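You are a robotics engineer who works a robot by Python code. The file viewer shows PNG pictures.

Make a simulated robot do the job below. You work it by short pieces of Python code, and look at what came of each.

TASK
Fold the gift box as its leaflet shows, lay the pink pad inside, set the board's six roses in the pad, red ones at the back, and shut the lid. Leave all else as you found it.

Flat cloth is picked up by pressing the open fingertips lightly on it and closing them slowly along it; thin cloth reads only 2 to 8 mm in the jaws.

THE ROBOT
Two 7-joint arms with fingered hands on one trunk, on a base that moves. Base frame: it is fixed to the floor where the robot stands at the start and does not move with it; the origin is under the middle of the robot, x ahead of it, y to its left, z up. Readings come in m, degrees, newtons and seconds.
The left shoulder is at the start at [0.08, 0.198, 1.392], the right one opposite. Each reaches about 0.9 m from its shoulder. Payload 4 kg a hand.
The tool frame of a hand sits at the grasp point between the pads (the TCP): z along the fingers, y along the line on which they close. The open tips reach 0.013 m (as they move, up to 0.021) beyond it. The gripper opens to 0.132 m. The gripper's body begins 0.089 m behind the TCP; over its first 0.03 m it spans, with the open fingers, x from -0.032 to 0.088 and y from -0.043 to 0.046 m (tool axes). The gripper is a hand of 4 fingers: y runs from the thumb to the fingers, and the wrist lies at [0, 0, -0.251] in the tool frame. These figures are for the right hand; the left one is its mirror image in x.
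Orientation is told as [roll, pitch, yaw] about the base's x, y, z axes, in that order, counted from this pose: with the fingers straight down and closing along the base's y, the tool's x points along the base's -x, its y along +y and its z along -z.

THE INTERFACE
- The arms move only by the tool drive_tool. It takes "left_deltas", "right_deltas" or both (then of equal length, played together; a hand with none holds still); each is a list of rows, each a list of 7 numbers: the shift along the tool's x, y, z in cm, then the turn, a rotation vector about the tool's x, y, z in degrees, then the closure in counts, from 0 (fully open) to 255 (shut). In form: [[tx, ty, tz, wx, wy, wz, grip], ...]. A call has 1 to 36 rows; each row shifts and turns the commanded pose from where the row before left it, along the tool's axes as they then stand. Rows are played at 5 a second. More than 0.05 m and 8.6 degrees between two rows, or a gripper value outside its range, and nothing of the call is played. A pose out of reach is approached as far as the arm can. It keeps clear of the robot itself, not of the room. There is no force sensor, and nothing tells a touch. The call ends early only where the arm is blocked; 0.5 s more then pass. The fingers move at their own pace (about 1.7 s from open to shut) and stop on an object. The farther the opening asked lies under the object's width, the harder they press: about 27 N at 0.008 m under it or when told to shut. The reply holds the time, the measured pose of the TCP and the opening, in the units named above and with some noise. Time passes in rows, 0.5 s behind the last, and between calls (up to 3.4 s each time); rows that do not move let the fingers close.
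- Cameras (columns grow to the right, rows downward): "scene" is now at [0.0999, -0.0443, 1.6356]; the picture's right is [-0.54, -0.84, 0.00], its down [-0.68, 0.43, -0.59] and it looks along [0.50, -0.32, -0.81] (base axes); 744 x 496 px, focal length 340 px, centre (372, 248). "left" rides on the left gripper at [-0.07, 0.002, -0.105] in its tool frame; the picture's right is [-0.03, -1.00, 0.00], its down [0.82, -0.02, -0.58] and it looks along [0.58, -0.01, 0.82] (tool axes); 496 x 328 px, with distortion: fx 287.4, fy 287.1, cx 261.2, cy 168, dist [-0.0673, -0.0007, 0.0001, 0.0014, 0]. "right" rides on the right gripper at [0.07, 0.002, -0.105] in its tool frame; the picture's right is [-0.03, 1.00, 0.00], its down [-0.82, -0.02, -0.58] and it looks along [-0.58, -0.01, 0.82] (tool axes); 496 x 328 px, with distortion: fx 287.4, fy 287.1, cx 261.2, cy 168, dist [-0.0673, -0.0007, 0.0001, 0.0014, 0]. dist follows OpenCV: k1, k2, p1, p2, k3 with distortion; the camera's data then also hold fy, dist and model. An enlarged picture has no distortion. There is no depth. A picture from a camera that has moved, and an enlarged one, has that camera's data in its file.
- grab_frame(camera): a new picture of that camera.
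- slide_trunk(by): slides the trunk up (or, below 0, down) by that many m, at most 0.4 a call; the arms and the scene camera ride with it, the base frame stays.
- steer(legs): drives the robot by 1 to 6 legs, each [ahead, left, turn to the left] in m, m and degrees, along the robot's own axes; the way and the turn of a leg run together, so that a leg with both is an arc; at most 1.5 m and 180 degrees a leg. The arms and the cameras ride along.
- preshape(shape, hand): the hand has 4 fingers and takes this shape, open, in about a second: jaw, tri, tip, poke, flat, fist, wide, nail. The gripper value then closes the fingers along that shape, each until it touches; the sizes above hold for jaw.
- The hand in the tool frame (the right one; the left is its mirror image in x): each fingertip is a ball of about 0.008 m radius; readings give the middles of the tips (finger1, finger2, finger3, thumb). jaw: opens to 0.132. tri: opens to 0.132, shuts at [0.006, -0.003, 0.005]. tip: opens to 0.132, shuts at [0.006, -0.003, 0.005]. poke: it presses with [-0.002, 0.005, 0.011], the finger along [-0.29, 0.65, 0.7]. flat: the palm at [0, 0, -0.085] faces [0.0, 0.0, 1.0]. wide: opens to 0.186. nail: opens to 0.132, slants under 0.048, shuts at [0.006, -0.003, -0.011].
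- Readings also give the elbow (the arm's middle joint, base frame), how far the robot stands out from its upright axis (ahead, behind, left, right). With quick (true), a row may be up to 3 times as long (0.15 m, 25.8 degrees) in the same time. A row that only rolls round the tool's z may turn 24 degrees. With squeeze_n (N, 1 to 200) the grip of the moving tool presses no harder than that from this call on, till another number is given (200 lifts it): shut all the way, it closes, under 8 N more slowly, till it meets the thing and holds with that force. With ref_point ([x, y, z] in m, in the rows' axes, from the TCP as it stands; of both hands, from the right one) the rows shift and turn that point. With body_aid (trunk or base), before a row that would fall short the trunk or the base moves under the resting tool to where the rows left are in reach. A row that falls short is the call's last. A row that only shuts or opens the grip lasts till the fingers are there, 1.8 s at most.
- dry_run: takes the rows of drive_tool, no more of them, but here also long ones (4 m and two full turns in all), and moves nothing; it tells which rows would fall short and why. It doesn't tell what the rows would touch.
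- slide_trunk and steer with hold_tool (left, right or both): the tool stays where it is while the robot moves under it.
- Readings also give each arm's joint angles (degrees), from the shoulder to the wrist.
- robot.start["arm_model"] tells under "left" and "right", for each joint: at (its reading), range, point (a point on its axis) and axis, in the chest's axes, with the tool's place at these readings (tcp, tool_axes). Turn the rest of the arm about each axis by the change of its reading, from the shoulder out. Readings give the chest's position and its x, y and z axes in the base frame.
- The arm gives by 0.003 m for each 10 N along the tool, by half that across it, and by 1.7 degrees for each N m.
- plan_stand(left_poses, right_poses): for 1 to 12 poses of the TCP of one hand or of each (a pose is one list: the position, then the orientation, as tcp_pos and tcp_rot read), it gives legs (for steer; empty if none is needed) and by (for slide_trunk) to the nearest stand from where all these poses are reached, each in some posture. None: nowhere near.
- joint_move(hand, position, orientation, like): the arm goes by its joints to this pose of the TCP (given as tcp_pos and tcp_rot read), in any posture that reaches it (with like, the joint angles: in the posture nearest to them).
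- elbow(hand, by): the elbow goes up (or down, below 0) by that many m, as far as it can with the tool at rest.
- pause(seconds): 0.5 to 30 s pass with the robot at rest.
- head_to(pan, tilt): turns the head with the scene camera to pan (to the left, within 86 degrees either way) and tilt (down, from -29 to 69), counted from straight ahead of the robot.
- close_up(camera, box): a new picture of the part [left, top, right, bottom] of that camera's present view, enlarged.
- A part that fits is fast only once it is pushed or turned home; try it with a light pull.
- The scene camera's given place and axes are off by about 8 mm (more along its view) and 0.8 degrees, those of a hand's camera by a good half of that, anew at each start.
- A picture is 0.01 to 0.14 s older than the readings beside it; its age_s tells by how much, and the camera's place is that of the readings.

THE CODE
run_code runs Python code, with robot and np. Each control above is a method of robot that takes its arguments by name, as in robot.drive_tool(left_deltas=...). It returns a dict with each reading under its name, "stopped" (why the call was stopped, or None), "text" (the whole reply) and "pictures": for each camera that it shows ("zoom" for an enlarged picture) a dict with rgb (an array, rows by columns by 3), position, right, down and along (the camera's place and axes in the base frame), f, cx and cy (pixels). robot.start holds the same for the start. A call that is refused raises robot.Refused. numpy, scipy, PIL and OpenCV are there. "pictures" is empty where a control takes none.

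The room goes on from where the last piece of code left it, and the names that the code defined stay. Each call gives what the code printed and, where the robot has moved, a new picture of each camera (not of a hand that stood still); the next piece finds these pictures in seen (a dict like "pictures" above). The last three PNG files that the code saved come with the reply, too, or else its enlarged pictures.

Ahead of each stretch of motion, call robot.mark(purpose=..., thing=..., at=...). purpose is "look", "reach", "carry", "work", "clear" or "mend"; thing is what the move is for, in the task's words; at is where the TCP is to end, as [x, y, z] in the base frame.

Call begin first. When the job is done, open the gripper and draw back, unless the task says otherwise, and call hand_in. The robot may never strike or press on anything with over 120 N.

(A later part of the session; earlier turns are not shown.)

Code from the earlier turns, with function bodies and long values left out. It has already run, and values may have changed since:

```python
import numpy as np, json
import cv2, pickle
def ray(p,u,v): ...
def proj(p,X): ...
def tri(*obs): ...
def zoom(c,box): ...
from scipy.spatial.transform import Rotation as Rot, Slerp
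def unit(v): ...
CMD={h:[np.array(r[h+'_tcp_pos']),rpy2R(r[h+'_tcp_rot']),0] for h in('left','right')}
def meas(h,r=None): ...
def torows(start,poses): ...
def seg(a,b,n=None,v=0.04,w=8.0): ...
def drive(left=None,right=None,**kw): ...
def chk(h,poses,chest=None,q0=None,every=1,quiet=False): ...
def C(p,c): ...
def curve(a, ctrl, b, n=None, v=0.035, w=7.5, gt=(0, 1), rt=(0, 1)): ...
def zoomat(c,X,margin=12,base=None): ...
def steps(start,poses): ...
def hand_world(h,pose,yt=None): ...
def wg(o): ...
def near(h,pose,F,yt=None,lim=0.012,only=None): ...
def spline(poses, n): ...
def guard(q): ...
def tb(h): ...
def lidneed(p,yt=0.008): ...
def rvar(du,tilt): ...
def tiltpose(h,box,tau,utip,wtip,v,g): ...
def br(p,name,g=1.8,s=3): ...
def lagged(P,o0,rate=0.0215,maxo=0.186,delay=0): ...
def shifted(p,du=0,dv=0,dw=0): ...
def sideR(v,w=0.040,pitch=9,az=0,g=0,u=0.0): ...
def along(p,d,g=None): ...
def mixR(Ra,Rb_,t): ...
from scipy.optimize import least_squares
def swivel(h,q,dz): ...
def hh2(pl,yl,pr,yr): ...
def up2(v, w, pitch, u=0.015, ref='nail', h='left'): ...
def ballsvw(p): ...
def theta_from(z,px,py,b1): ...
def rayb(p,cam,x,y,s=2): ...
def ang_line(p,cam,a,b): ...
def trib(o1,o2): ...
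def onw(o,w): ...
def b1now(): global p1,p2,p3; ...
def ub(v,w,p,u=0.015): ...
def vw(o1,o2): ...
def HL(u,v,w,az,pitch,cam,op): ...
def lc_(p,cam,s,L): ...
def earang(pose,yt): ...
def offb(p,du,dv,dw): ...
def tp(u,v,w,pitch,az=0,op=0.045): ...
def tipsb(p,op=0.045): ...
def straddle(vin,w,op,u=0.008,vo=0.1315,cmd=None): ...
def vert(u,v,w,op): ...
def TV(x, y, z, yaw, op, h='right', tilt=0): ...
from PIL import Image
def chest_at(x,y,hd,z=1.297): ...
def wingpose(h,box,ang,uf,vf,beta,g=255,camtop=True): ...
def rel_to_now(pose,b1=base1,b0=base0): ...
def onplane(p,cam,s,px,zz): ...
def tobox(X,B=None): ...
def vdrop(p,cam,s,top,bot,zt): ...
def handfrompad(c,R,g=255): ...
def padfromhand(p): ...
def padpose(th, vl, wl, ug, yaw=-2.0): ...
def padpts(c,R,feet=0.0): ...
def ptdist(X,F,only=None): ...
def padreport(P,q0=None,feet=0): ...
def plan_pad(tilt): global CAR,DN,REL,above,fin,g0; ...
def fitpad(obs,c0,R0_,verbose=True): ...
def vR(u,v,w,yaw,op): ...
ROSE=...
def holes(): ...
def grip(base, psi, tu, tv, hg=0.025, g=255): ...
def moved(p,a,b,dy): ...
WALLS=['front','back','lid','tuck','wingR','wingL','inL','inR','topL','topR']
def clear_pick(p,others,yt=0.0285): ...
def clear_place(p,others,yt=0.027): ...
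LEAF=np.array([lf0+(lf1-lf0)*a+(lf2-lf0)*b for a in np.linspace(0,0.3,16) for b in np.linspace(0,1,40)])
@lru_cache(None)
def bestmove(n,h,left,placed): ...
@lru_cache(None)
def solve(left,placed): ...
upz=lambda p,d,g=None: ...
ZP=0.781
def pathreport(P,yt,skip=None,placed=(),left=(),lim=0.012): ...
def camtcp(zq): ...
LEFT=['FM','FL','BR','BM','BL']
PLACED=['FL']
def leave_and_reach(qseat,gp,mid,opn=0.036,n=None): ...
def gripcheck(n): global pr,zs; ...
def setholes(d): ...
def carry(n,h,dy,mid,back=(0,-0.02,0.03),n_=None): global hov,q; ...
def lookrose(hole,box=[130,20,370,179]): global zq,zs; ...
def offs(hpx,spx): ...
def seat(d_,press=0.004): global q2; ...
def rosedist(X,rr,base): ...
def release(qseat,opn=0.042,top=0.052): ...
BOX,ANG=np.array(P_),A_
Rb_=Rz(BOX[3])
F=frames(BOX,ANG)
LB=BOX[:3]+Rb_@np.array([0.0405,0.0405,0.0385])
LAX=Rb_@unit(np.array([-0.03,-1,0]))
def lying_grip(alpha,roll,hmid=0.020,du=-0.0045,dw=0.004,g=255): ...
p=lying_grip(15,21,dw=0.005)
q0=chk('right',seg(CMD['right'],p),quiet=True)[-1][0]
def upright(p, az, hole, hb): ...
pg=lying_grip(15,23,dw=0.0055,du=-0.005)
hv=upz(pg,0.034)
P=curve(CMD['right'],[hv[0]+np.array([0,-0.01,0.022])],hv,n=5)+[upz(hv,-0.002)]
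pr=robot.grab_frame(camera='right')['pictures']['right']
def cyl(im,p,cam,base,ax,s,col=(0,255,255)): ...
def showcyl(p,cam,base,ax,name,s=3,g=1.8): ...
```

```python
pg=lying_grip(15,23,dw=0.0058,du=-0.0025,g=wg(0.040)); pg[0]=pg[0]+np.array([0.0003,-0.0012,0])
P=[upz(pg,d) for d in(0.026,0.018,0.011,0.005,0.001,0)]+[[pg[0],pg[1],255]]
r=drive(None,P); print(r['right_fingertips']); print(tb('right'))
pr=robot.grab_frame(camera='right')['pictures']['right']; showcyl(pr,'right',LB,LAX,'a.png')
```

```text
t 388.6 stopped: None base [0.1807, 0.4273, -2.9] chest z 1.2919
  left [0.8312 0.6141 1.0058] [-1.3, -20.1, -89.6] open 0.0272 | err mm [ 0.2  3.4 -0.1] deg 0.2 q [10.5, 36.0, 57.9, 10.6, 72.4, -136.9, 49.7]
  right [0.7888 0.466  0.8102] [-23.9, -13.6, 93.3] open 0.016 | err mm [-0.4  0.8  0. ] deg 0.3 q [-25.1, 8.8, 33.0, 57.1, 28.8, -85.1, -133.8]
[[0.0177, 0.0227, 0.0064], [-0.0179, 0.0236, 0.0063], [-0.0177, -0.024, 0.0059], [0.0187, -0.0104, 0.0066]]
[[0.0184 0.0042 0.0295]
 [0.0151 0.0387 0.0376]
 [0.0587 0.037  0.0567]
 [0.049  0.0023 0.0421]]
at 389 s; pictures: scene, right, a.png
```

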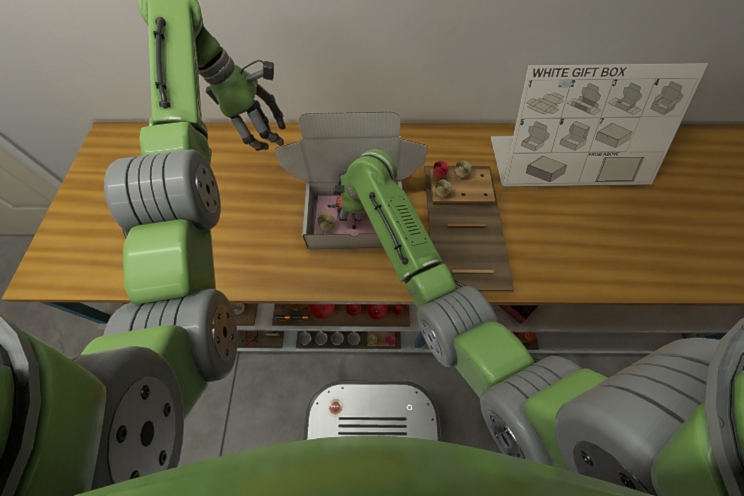

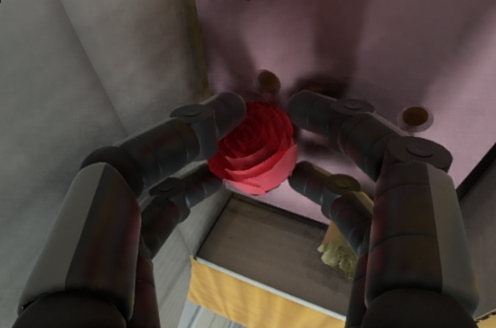

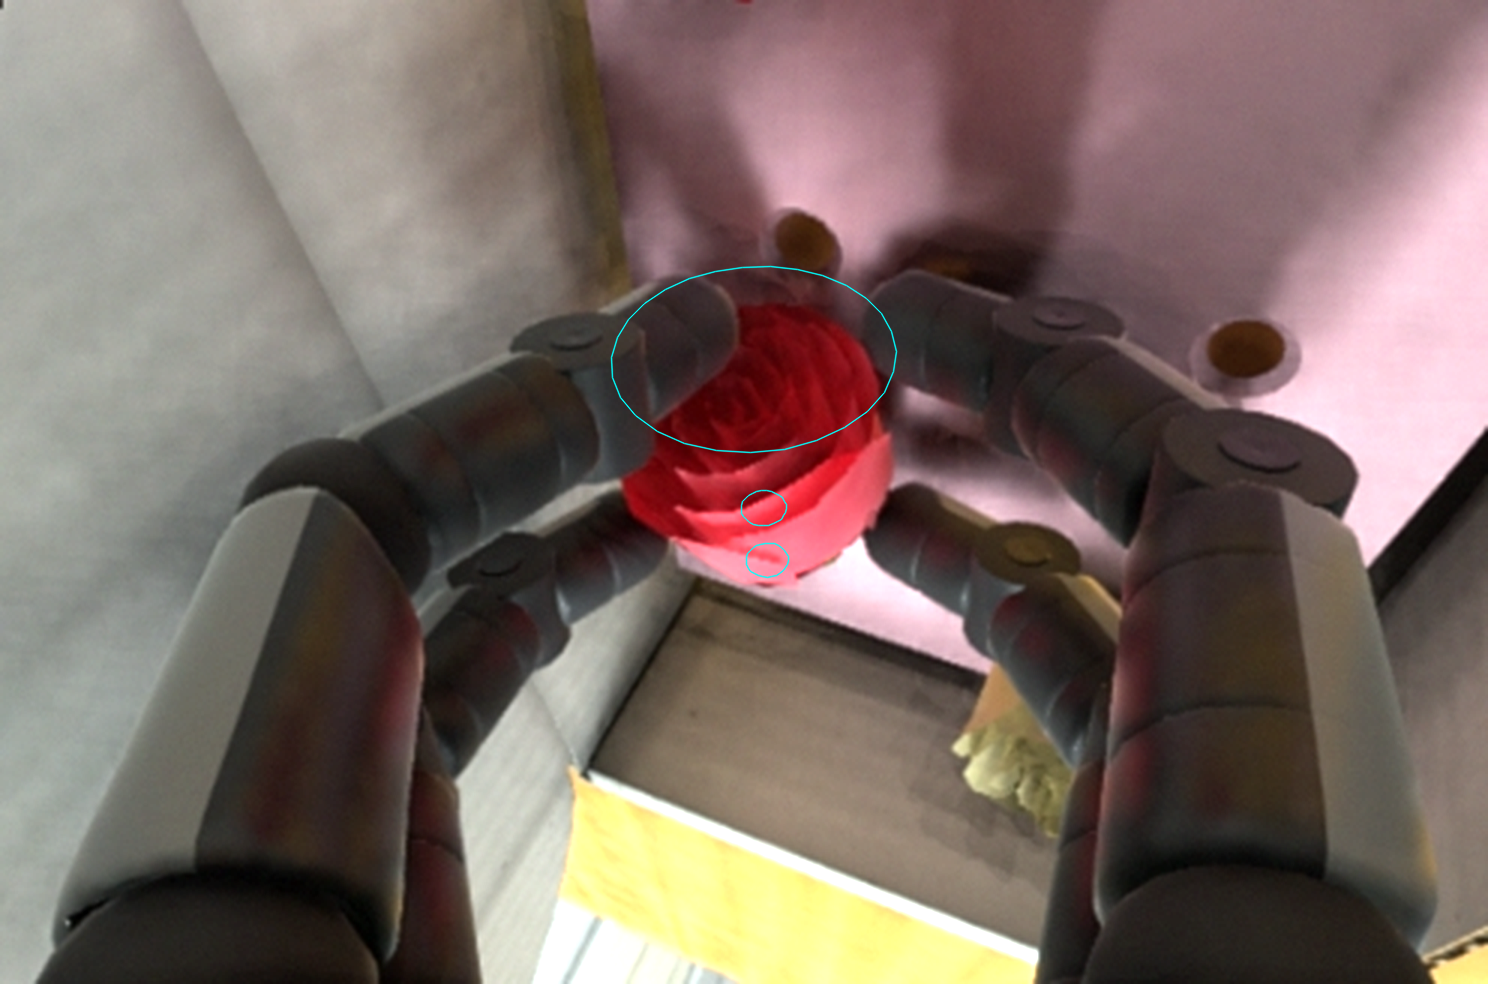

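```python
zq=zoom('right',[165,70,345,205]); br(zq,'a.png',2.0,3)
zs=zoomat('scene',[LB+[a,b,c_] for a in(-.03,.03) for b in(-.05,.05) for c_ in(-0.02,.04)],14); br(zs,'b.png',1.6,2)
pl=robot.grab_frame(camera='left')['pictures']['left']; zl_=zoom('left',[230,0,420,126]); br(zl_,'c.png',1.4,2)
```

```text
at 389 s; pictures: a.png, b.png, c.png
```

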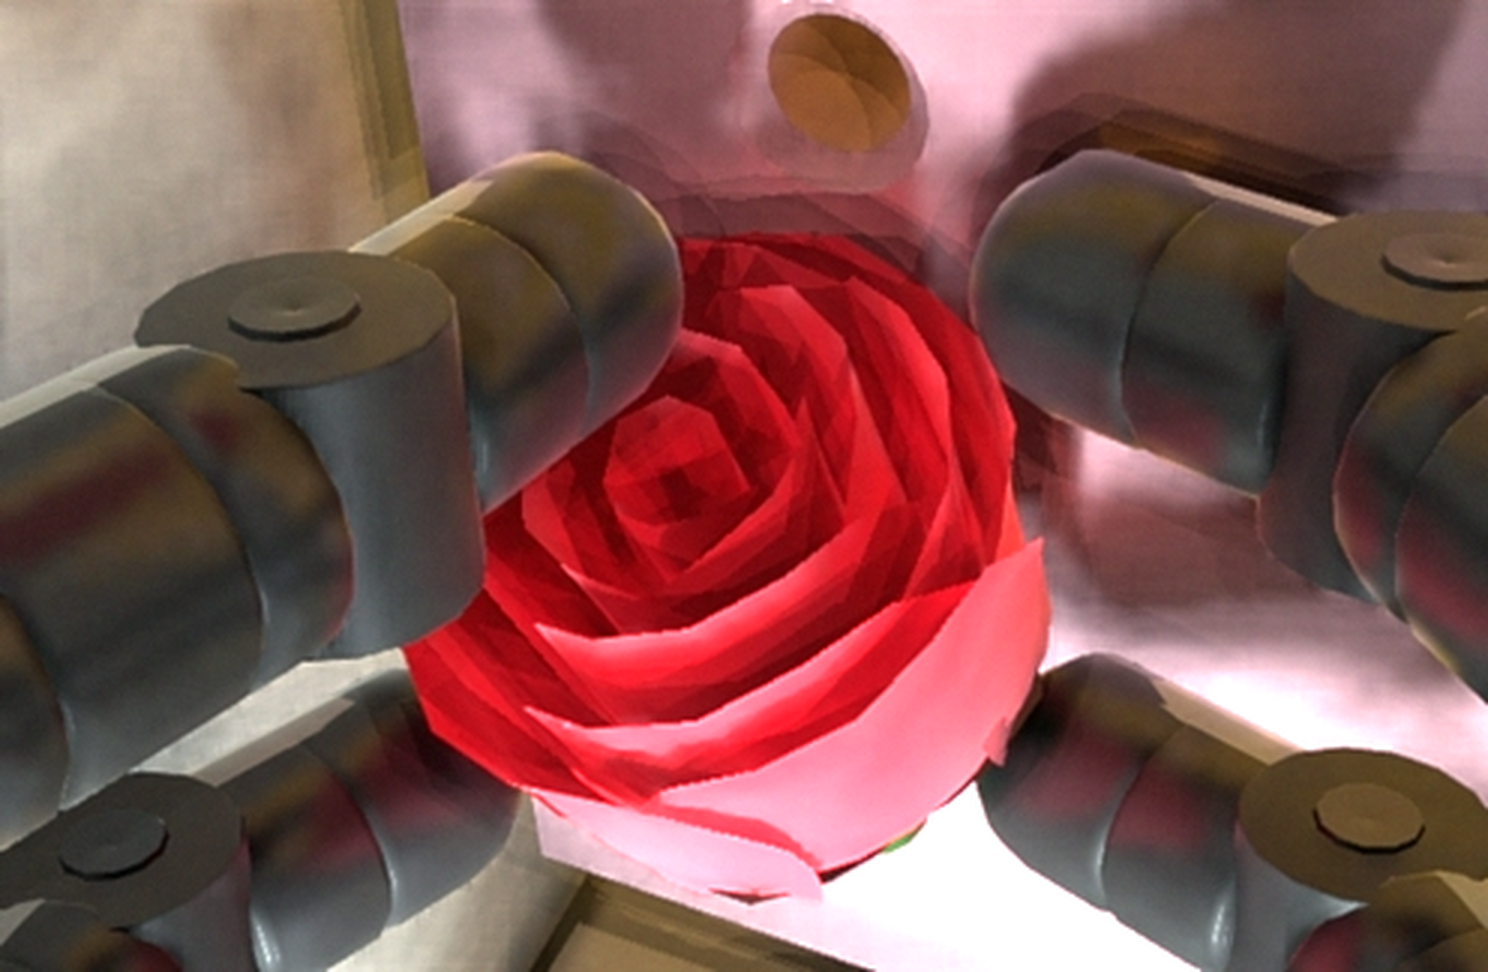

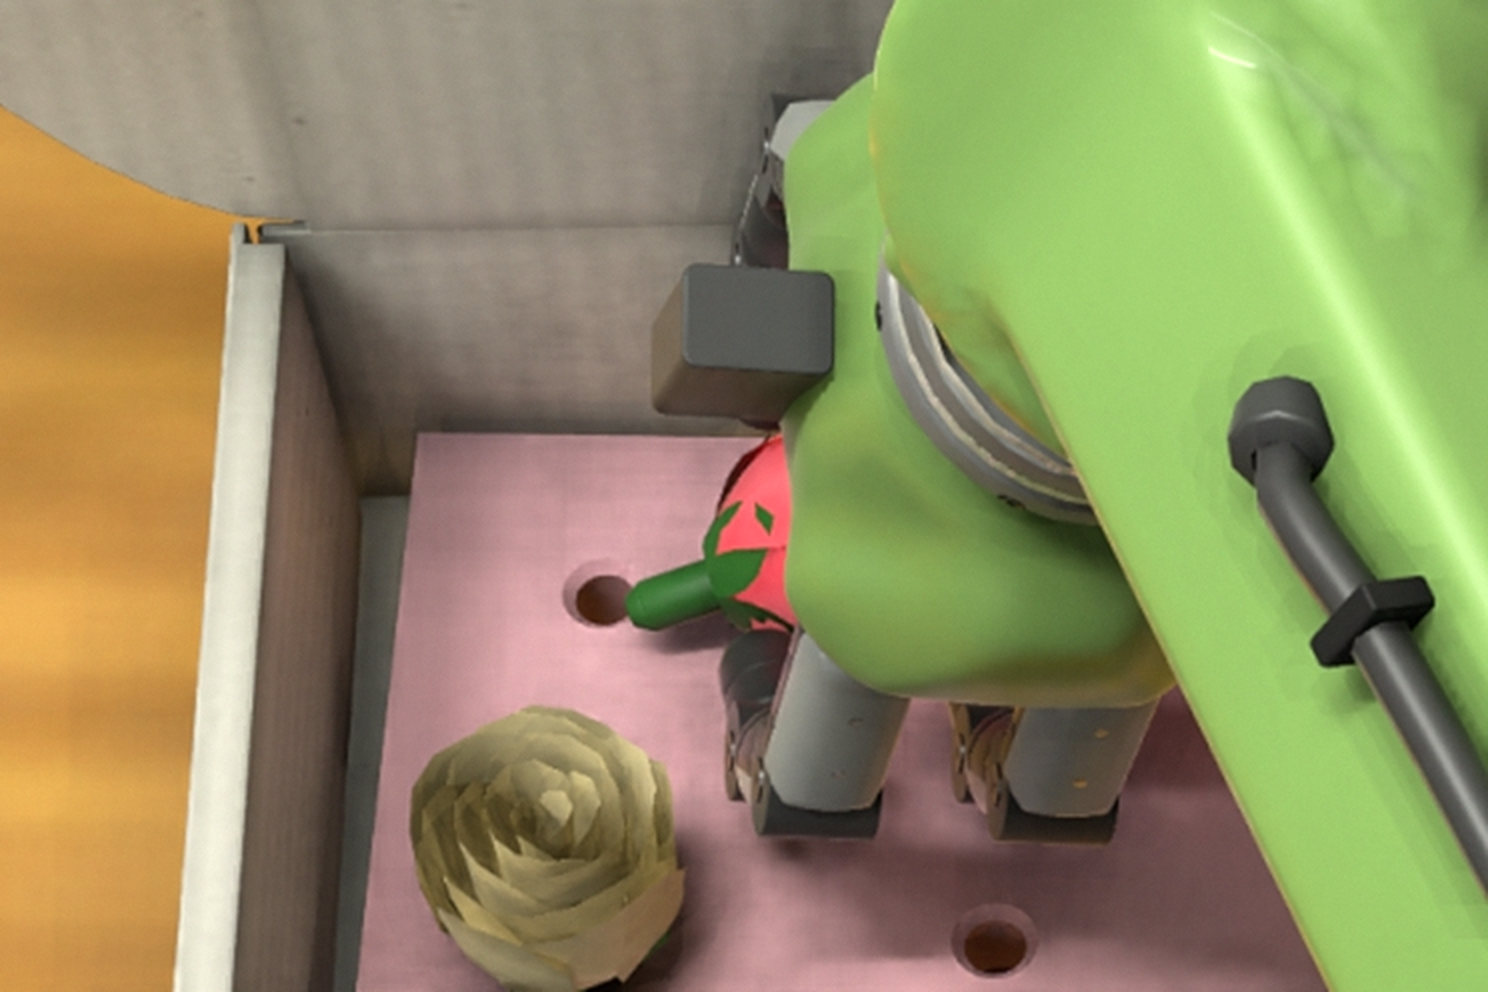

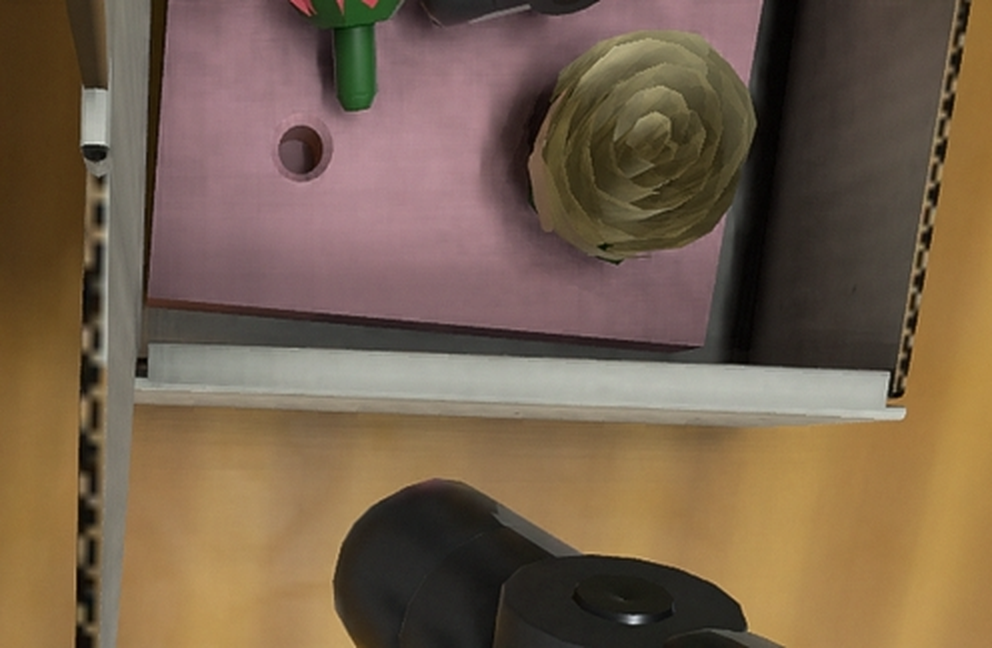

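```python
T,e1=tri((C(zs,'scene'),634/2,608/2),(C(zl_,'left'),356/2,107/2)); B,e2=tri((C(zs,'scene'),716/2,583/2),(C(zl_,'left'),354/2,27/2))
print(tobox(T),tobox(B),e1,e2,np.linalg.norm(T-B)); ax=unit(B-T); print('axis box',Rb_.T@ax)
o_,d_=ray(C(zq,'right'),675/3,470/3)
# bud on the ray, 0.054 from the stem tip
ts=np.linspace(0.05,0.2,1500); Xs=o_+ts[:,None]*d_; k=np.where(np.diff(np.sign(np.linalg.norm(Xs-T,axis=1)-0.0545)))[0]; 
for i in k: print('bud',tobox(Xs[i]),'axis',Rb_.T@unit(Xs[i]-T),'tool',meas('right')[1].T@unit(Xs[i]-T))
g1=[pg[0],pg[1],255]
P=[upz(g1,0.004),upz(g1,0.012),[pg[0]+np.array([-0.004,0,0.026]),pg[1],255],[pg[0]+np.array([-0.010,0.0,0.05]),pg[1],255],[pg[0]+np.array([-0.016,0.0,0.075]),pg[1],255]]
r=drive(None,P); print(r['right_fingertips'])
zq=zoom('right',[165,70,345,205]); br(zq,'a.png',2.0,3)
zs=zoomat('scene',[LB+[a,b,c_+0.075] for a in(-.045,.015) for b in(-.05,.05) for c_ in(-0.02,.04)],14); br(zs,'b.png',1.6,2)
pl=robot.grab_frame(camera='left')['pictures']['left']; br(pl,'c.png',1.4,2)
```

```text
[0.0322 0.0625 0.0301] [0.0341 0.0485 0.034 ] [0.0009383448285141139, 0.0009383448285139773] [0.0006964461555405467, 0.000696446155540626] 0.014662009485326503
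axis box [ 0.1276 -0.9545  0.2695]
bud [0.0403 0.0104 0.0443] axis [ 0.1476 -0.954   0.2611] tool [ 0.8737 -0.2672 -0.4066]
t 390.1 stopped: None base [0.1807, 0.4273, -2.9] chest z 1.2919
  left [0.8311 0.6142 1.0059] [-1.3, -20.1, -89.6] open 0.0272 | err mm [ 0.1  3.5 -0. ] deg 0.2 q [10.5, 36.0, 57.9, 10.5, 72.4, -136.9, 49.7]
  right [0.7737 0.4652 0.8853] [-23.9, -13.7, 93.3] open 0.0148 | err mm [0.5 0.  0.1] deg 0.3 q [-25.8, 3.7, 43.6, 63.2, 34.6, -100.2, -126.0]
[[0.0181, 0.0188, 0.005], [-0.0187, 0.0211, 0.0047], [-0.0174, -0.0245, 0.005], [0.0191, -0.0042, 0.003]]
at 390 s; pictures: scene, right, a.png, b.png, c.png
```

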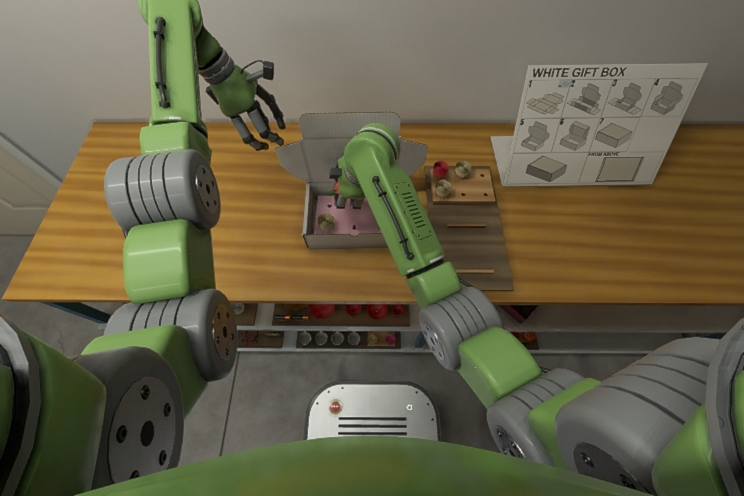

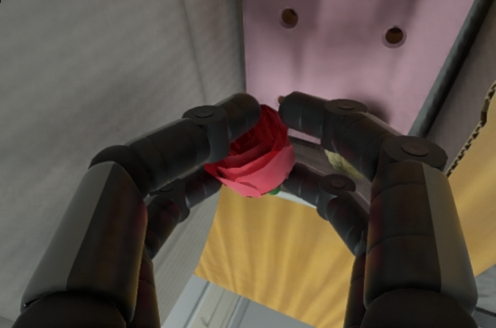

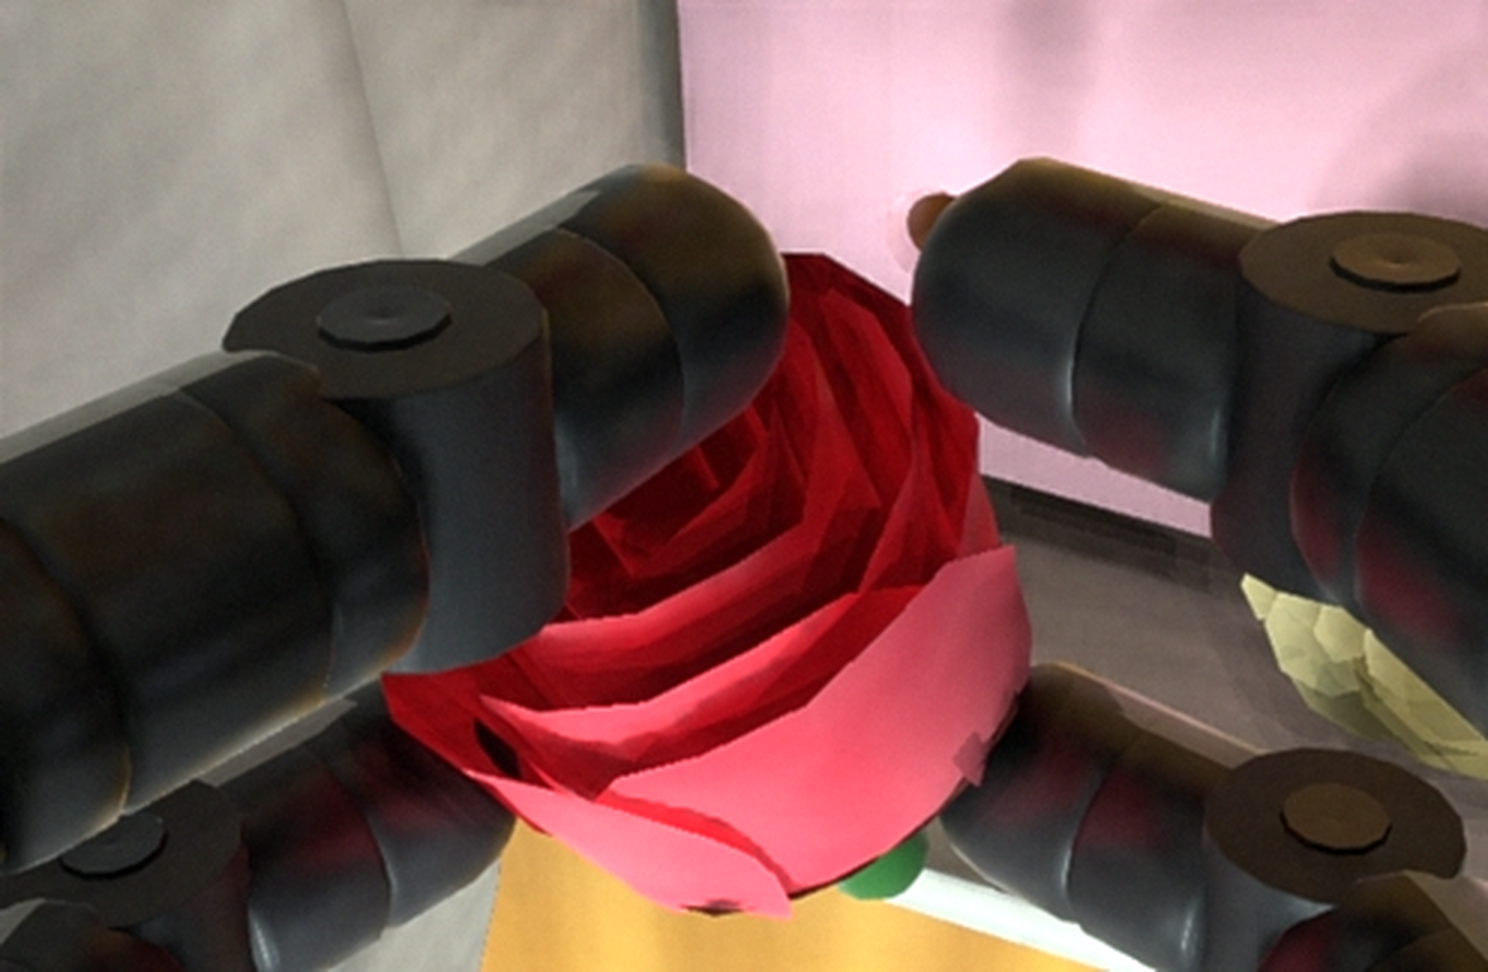

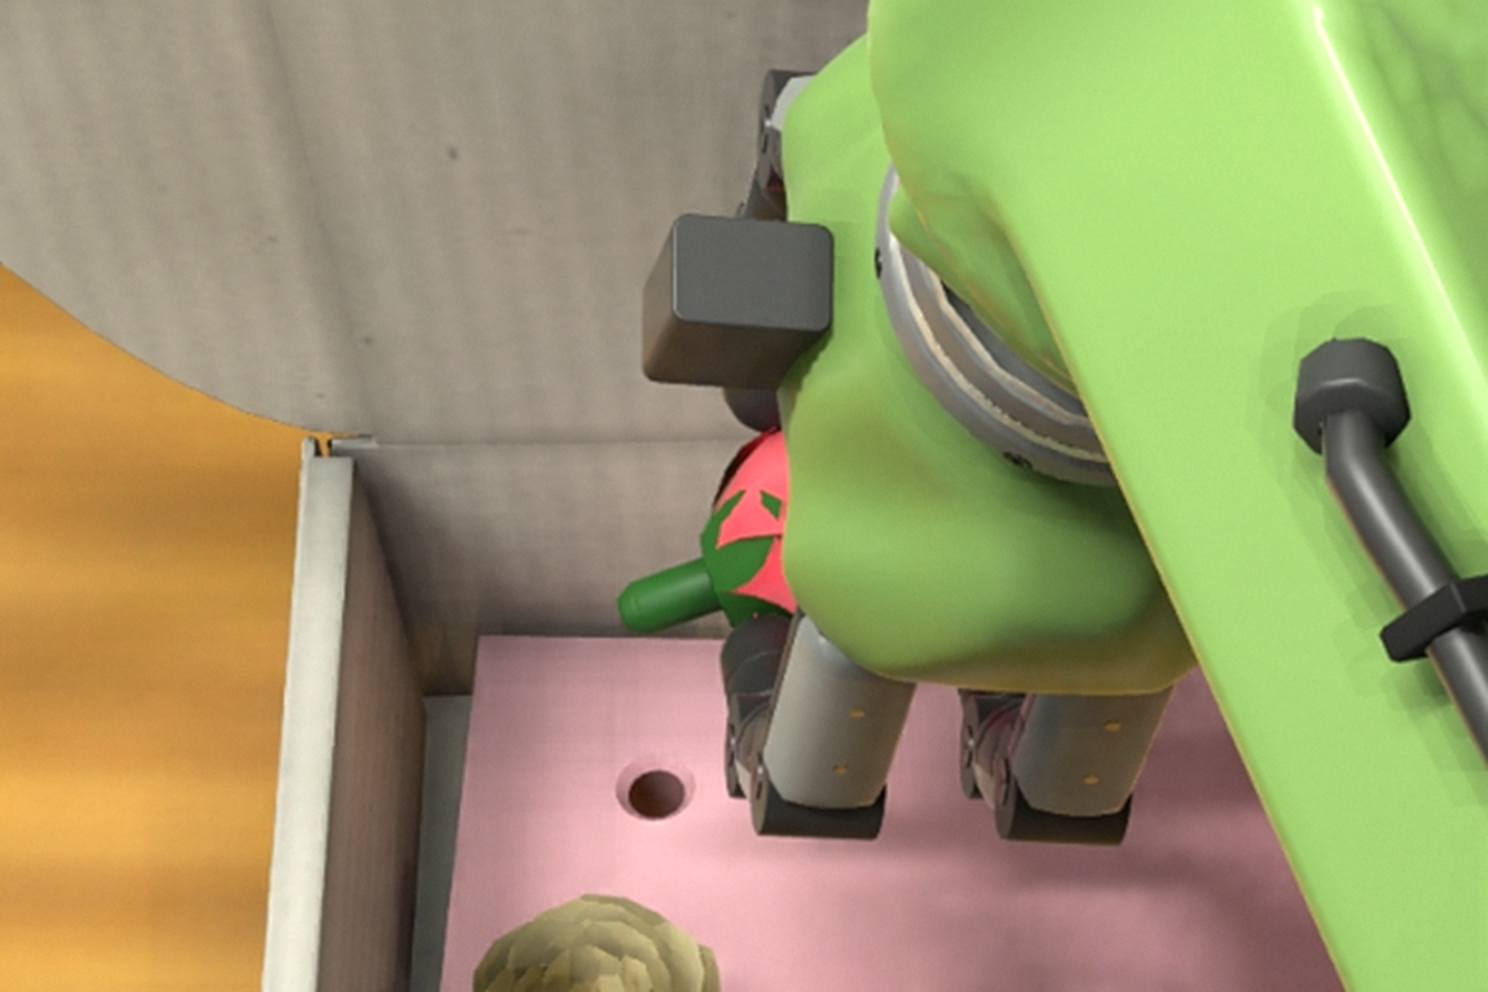

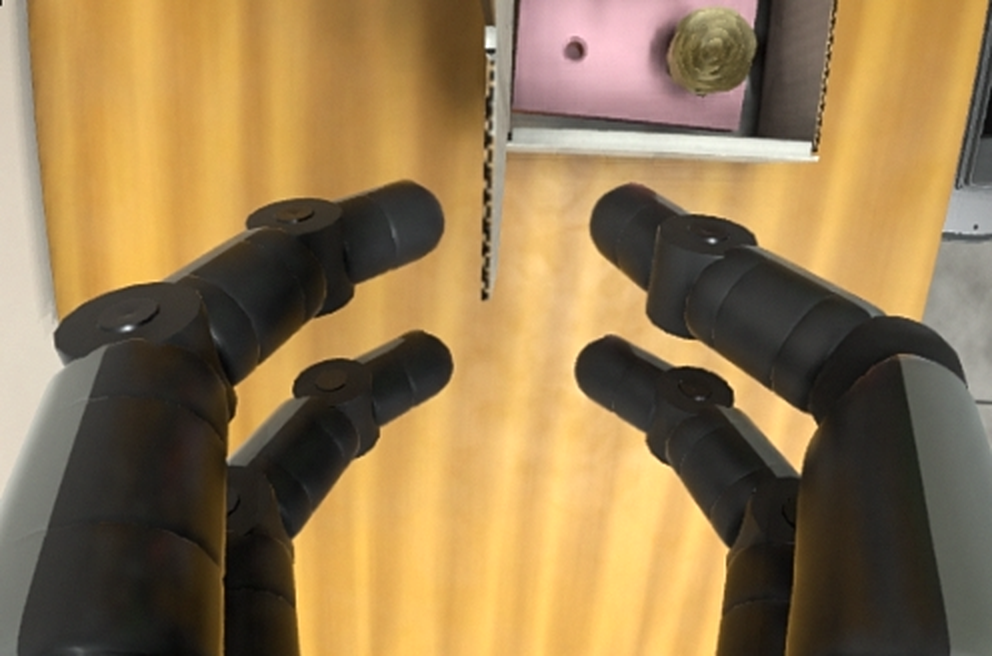

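```python
def rose_in_hand(tip_r,tip_s,base_s,bud_r,sr=3,ss=2):
    T,e=tri((C(zq,'right'),tip_r[0]/sr,tip_r[1]/sr),(C(zs,'scene'),tip_s[0]/ss,tip_s[1]/ss))
    ob_,db=ray(C(zs,'scene'),base_s[0]/ss,base_s[1]/ss); o_,d_=ray(C(zq,'right'),bud_r[0]/sr,bud_r[1]/sr)
    def f(x):
        a=unit(x); Bp=T+a*0.0142; U=T+a*0.053
        return np.r_[np.cross(Bp-ob_,db)*1000,np.cross(U-o_,d_)*1000,(np.linalg.norm(x)-1)]
    s=least_squares(f,ax0); return T,unit(s.x),e,np.round(s.fun,1)
ax0=ax; T,ax,e,res=rose_in_hand((884,858),(630,610),(712,584),(655,490)); print(T,ax,e,res)
tc=camtcp(zq); Rm=meas('right')[1]; Tt=Rm.T@(T-tc); At=Rm.T@ax; print('tool tip',Tt,'axis',At)
print('fingertips h,rad',[(round(float((np.array(f)-Tt)@At-0.0142),4),round(float(np.linalg.norm(np.cross(np.array(f)-Tt,At))),4)) for f in r['right_fingertips']])
def upright2(az,hole,htip):
    b=np.array([0,0,-1.]); e1=unit(b-At*(b@At)); M0=np.stack([At,e1,np.cross(At,e1)],1)
    f1=np.array([-np.cos(np.radians(az)),np.sin(np.radians(az)),0]); M1=np.stack([np.array([0,0,1.]),f1,np.cross([0,0,1.],f1)],1); R=M1@M0.T
    return [hole+np.array([0,0,htip])-R@Tt,R,255]
for az in(35,42,50):
    e=upright2(az,ROSE['FR'],-0.011); X,rr,_=hand_world('right',e,0.027)
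    o=chk('right',seg(CMD['right'],upz(e,0.04))+[e],quiet=True); print(az,np.round(e[0],3),'pitch %.1f'%np.degrees(np.arcsin(-e[1][2,2])),np.round(o[-1][0]),'e %.1f'%(o[-1][1]*1000),'roses %.3f'%min(rosedist(X,rr,ROSE[k]) for k in LEFT),'low %.3f'%((X[:,2]-rr).min()),'box',clear_place(e,[],0.027)[0].round(3))
```

```text
[0.7709 0.5087 0.8694] [ 0.1647 -0.9566  0.2403] [8.1104869093334e-05, 8.110486909342914e-05] [ 0.2  0.4  0.2  0.  -0.1 -0.1  0. ]
tool tip [-0.0387  0.0112  0.0239] axis [ 0.8802 -0.2872 -0.378 ]
fingertips h,rad [(0.0408, 0.0249), (0.0079, 0.0195), (0.022, 0.0279), (0.049, 0.0046)]
35 [0.805 0.099 0.82 ] pitch 22.2 [  -3.  -17.   49.   47.  -56.  -42. -164.] e 0.0 roses 0.027 low 0.786 box 0.08
42 [0.806 0.099 0.82 ] pitch 22.2 [  -7.   -3.   21.   67.  -49.  -56. -161.] e 0.0 roses 0.023 low 0.786 box 0.057
50 [0.806 0.1   0.82 ] pitch 22.2 [ -10.    3.   21.   60.  -49.  -67. -150.] e 0.0 roses 0.020 low 0.786 box 0.036
at 390 s; pictures: none, as the robot has not moved
```

```python
e=upright2(47,ROSE['FR'],-0.010); hv=upz(e,0.024); c0_=CMD['right']
rollz=lambda R,a: R@Rot.from_euler('z',a,degrees=True).as_matrix()
for sgn in(0,12,-12):
    m=[np.array([0.748,0.31,0.915]),rollz(mixR(c0_[1],e[1],0.35),sgn*0.6),255]; m2=[np.array([0.782,0.15,0.898]),rollz(mixR(c0_[1],e[1],0.8),sgn),255]
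    Pq=spline([c0_,m,m2,upz(hv,0.018),hv],None); o=chk('right',Pq,quiet=True); print(sgn,len(Pq),'q7 min',min(x[0][6] for x in o).round(),'maxdq',max(x[5] for x in o).round(),max(x[1] for x in o).round(4))
```

```text
0 13 q7 min -166.0 maxdq 11.0 0.0
12 14 q7 min -162.0 maxdq 8.0 0.0
-12 13 q7 min -171.0 maxdq 30.0 0.0
at 390 s; pictures: none, as the robot has not moved
```

```python
sgn=12
m=[np.array([0.748,0.31,0.915]),rollz(mixR(c0_[1],e[1],0.35),sgn*0.6),255]; m2=[np.array([0.782,0.15,0.898]),rollz(mixR(c0_[1],e[1],0.8),sgn),255]
Pq=spline([c0_,m,m2,upz(hv,0.018),hv],15)+[hv]; steps(c0_,Pq); pathreport(Pq,0.024,placed=PLACED,left=LEFT,lim=0.03)
d=robot.dry_run(right_deltas=torows(CMD['right'],Pq)); assert 'every row is in reach' in d['text'],d['text']
robot.mark(purpose='mend',thing='red rose',at=[float(x) for x in e[0]])
r=drive(None,Pq); print(r['right_fingertips'])
zq=zoom('right',[140,70,370,235]); br(zq,'a.png',1.6,3)
zs=zoomat('scene',[ROSE['FR']+[a,b,c_] for a in(-.03,.03) for b in(-.05,.05) for c_ in(0,.06)],14); br(zs,'b.png',1.4,2)
```

```text
max step cm 3.4 deg 5.9
0 [0.764 0.434 0.895] [ -25    0   47   67   33 -105 -126] e0.0 g-0.00 {} rose 0.061 hh 0.14
1 [0.757 0.403 0.903] [ -24   -4   49   70   31 -109 -126] e0.0 g-0.03 {} rose 0.065 hh 0.16
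2 [0.752 0.372 0.909] [ -23   -6   50   73   28 -112 -127] e0.0 g-0.04 {} rose 0.075 hh 0.19
3 [0.749 0.342 0.913] [ -22   -8   51   75   25 -113 -128] e0.0 g-0.05 {} rose 0.079 hh 0.21
4 [0.748 0.311 0.915] [ -20  -10   50   78   20 -113 -131] e0.0 g-0.06 {} rose 0.088 hh 0.23
5 [0.75  0.28  0.914] [ -19  -11   49   79   14 -110 -135] e0.0 g-0.06 {} rose 0.102 hh 0.24
6 [0.755 0.246 0.912] [ -18  -11   47   81    7 -106 -140] e0.0 g-0.06 {} rose 0.088 hh 0.25
7 [0.763 0.214 0.909] [ -16  -11   44   81    0 -100 -145] e0.0 g-0.05 {} rose 0.072 hh 0.26
8 [0.771 0.184 0.905] [ -14  -11   41   80   -7  -94 -149] e0.0 g-0.04 {} rose 0.065 hh 0.27
9 [0.779 0.159 0.9  ] [ -13  -10   38   79  -15  -88 -152] e0.0 g-0.04 {} rose 0.066 hh 0.28
10 [0.786 0.141 0.895] [ -12   -9   36   77  -22  -83 -154] e0.0 g-0.03 {} rose 0.069 hh 0.28
11 [0.793 0.123 0.89 ] [ -10   -7   34   75  -27  -78 -158] e0.0 g-0.02 {} rose 0.066 hh 0.29
12 [0.801 0.109 0.881] [  -9   -5   31   72  -33  -73 -161] e0.0 g-0.01 {} rose 0.057 hh 0.29
13 [0.805 0.101 0.87 ] [  -9   -4   28   69  -40  -68 -162] e0.0 g-0.01 {} rose 0.047 hh 0.29
14 [0.806 0.1   0.845] [  -9   -2   25   66  -46  -65 -159] e0.0 g-0.00 {} rose 0.035 hh 0.30
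15 [0.806 0.1   0.845] [  -9   -2   25   66  -46  -65 -159] e0.0 g-0.00 {} rose 0.035 hh 0.30
t 393.6 stopped: None base [0.1807, 0.4273, -2.9] chest z 1.2919
  left [0.8312 0.6136 1.0059] [-1.3, -20.0, -89.8] open 0.0272 | err mm [ 0.2  2.9 -0. ] deg 0.3 q [10.5, 36.0, 57.9, 10.6, 72.4, -136.9, 49.7]
  right [0.8036 0.1015 0.8469] [-37.8, 61.9, 91.6] open 0.0147 | err mm [-2.2  1.5  1.5] deg 0.4 q [-9.5, -3.1, 26.2, 65.8, -46.3, -65.9, -157.9]
[[0.0181, 0.0192, 0.0053], [-0.0187, 0.0211, 0.0047], [-0.0174, -0.0245, 0.005], [0.0191, -0.0042, 0.003]]
at 394 s; pictures: scene, right, a.png, b.png
```

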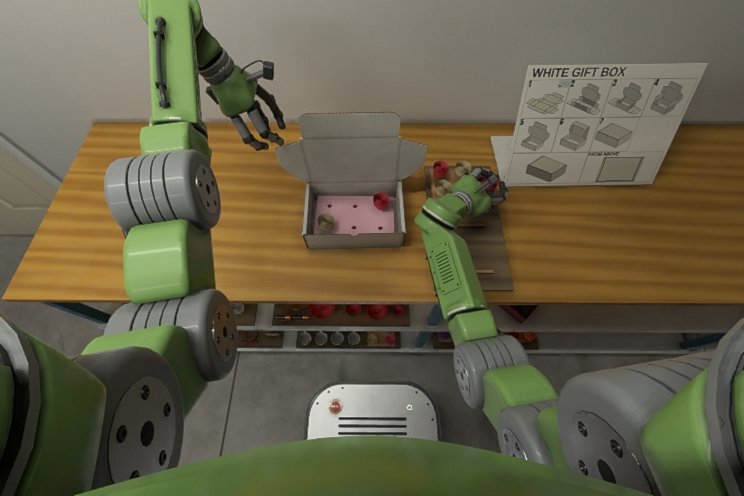

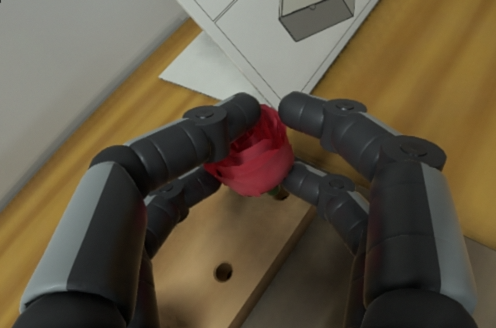

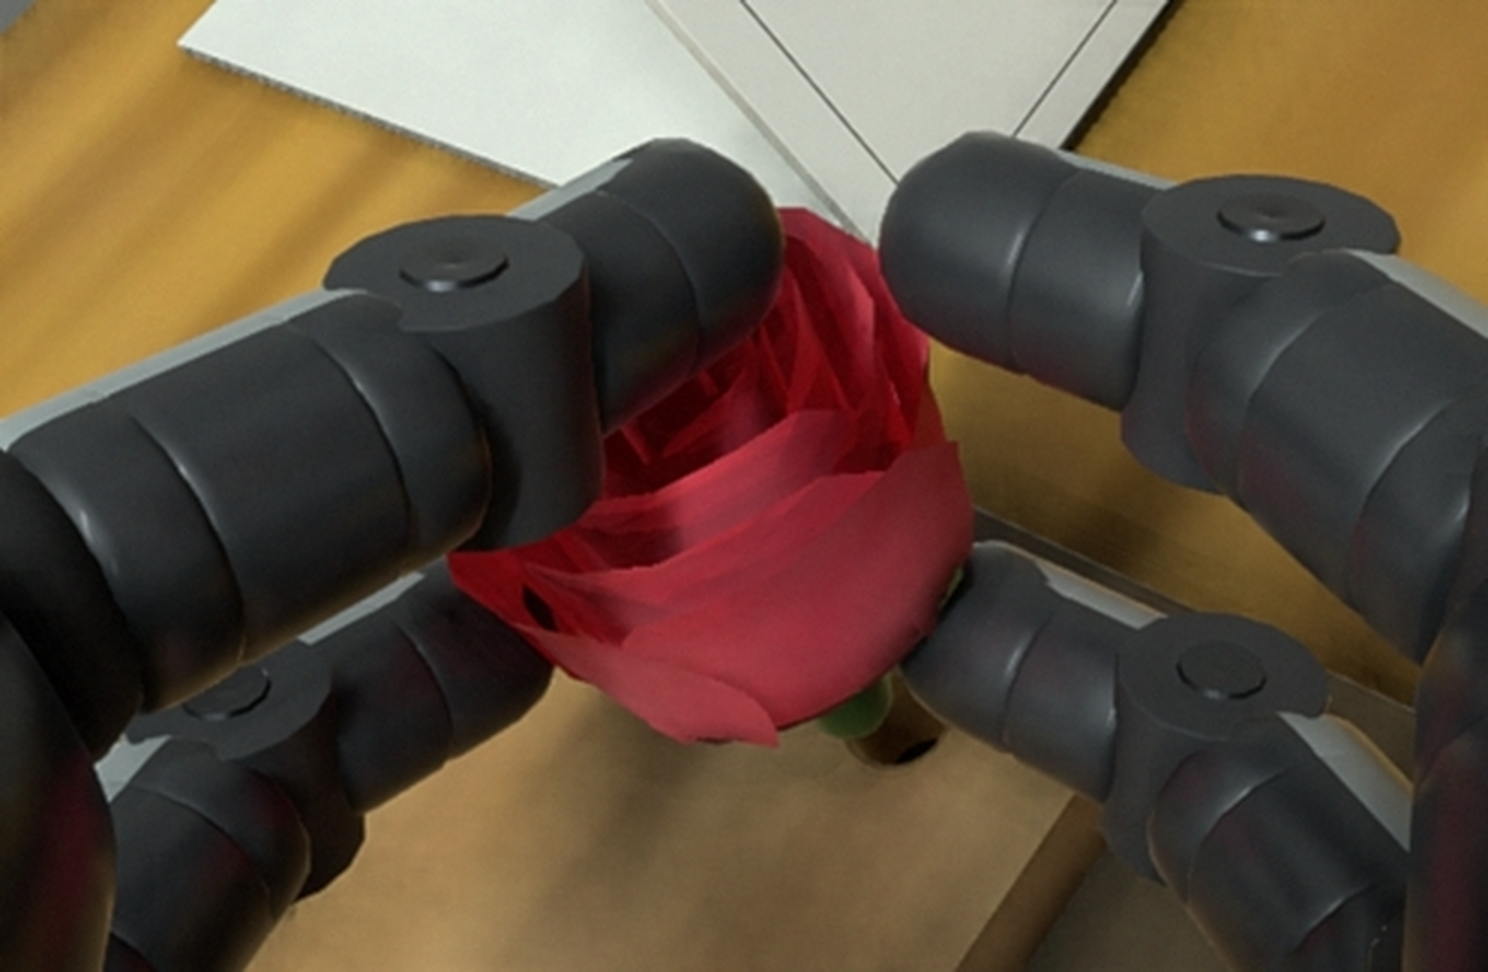

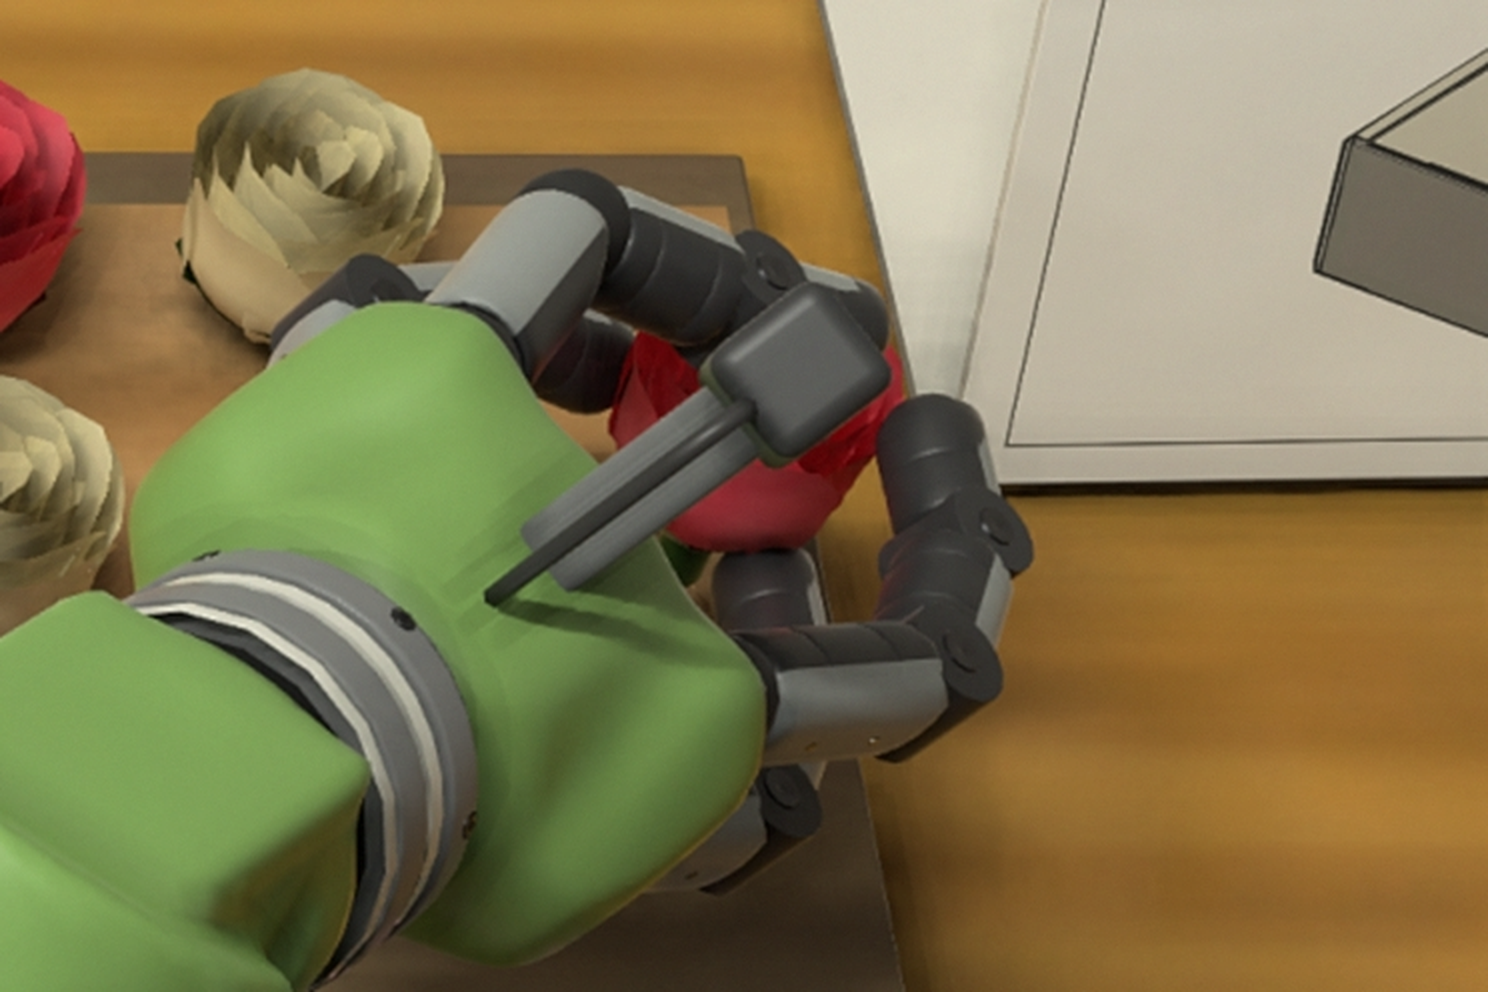

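```python
T,e_=tri((C(zq,'right'),855/3,704/3),(C(zs,'scene'),679/2,561/2)); tc=camtcp(zq); Rm=meas('right')[1]
hx=onplane(zq,'right',3,(898,718),0.785); print(T,e_,tc+Rm@Tt,hx,ROSE['FR'],tc-CMD['right'][0])
im=np.clip(np.array(Image.fromarray(zq['rgb']).resize((zq['rgb'].shape[1]*3,zq['rgb'].shape[0]*3),Image.LANCZOS))*1.9,0,255).astype(np.uint8)
for X,rad,col in((ROSE['FR'],0.0058,(0,255,255)),(tc+Rm@Tt,0.0038,(255,255,0))):
    for p_ in proj(C(zq,'right'),[X+[rad*np.cos(t),rad*np.sin(t),0] for t in np.linspace(0,2*np.pi,24)])*3: cv2.circle(im,tuple(int(round(x)) for x in p_),1,col,-1)
Image.fromarray(im[560:860,700:1100]).resize((1200,900),Image.LANCZOS).save('a.png')
```

```text
[0.8086 0.0992 0.8015] [0.0010417274913231682, 0.0010417274913232845] [0.8092 0.0973 0.7998] [0.8111 0.0931 0.785 ] [0.8115 0.0958 0.785 ] [-0.0025  0.0017  0.0008]
at 394 s; pictures: a.png
```

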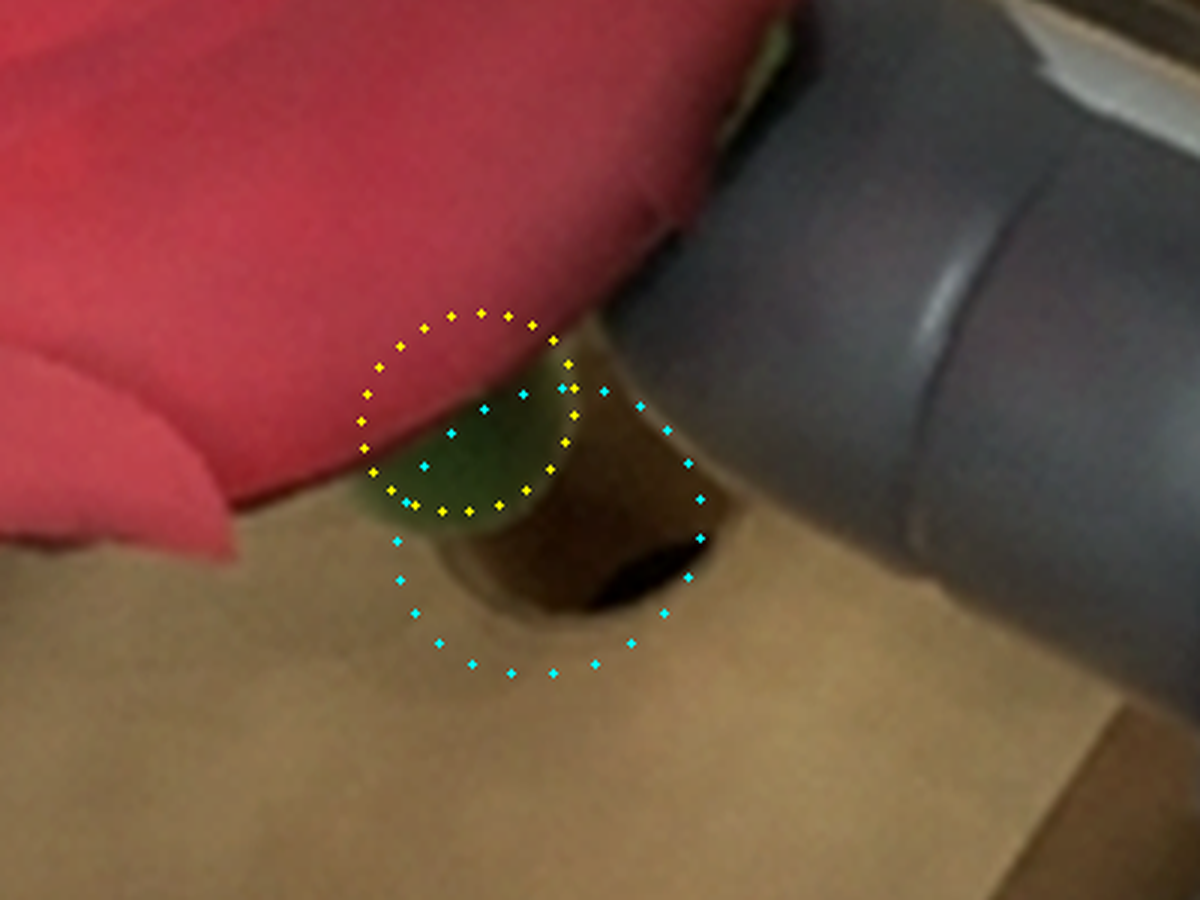

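```python
e[0]=e[0]+np.array([0.0008,-0.0038,0])
r=drive(None,[upz(e,0.018),upz(e,0.014)])
def chkblock():
    global zq
    zq=zoom('right',[235,160,325,220]); tc=camtcp(zq); Rm=meas('right')[1]
    im=np.clip(np.array(Image.fromarray(zq['rgb']).resize((zq['rgb'].shape[1]*3,zq['rgb'].shape[0]*3),Image.LANCZOS))*1.9,0,255).astype(np.uint8)
    Image.fromarray(im).save('a.png'); print(tc-CMD['right'][0],tc+Rm@Tt)
chkblock()
```

```text
t 394.5 stopped: None base [0.1807, 0.4273, -2.9] chest z 1.2919
  left [0.8312 0.6137 1.006 ] [-1.3, -20.0, -89.8] open 0.0272 | err mm [0.2 3.  0.1] deg 0.3 q [10.5, 36.0, 57.9, 10.6, 72.4, -136.9, 49.7]
  right [0.8047 0.0973 0.8368] [-37.7, 61.8, 91.7] open 0.0147 | err mm [-1.9  1.1  1.4] deg 0.3 q [-8.7, -2.3, 25.1, 64.4, -47.7, -64.2, -156.9]
[-0.0023  0.0005  0.0008] [0.8102 0.0924 0.7898]
at 394 s; pictures: scene, right, a.png
```

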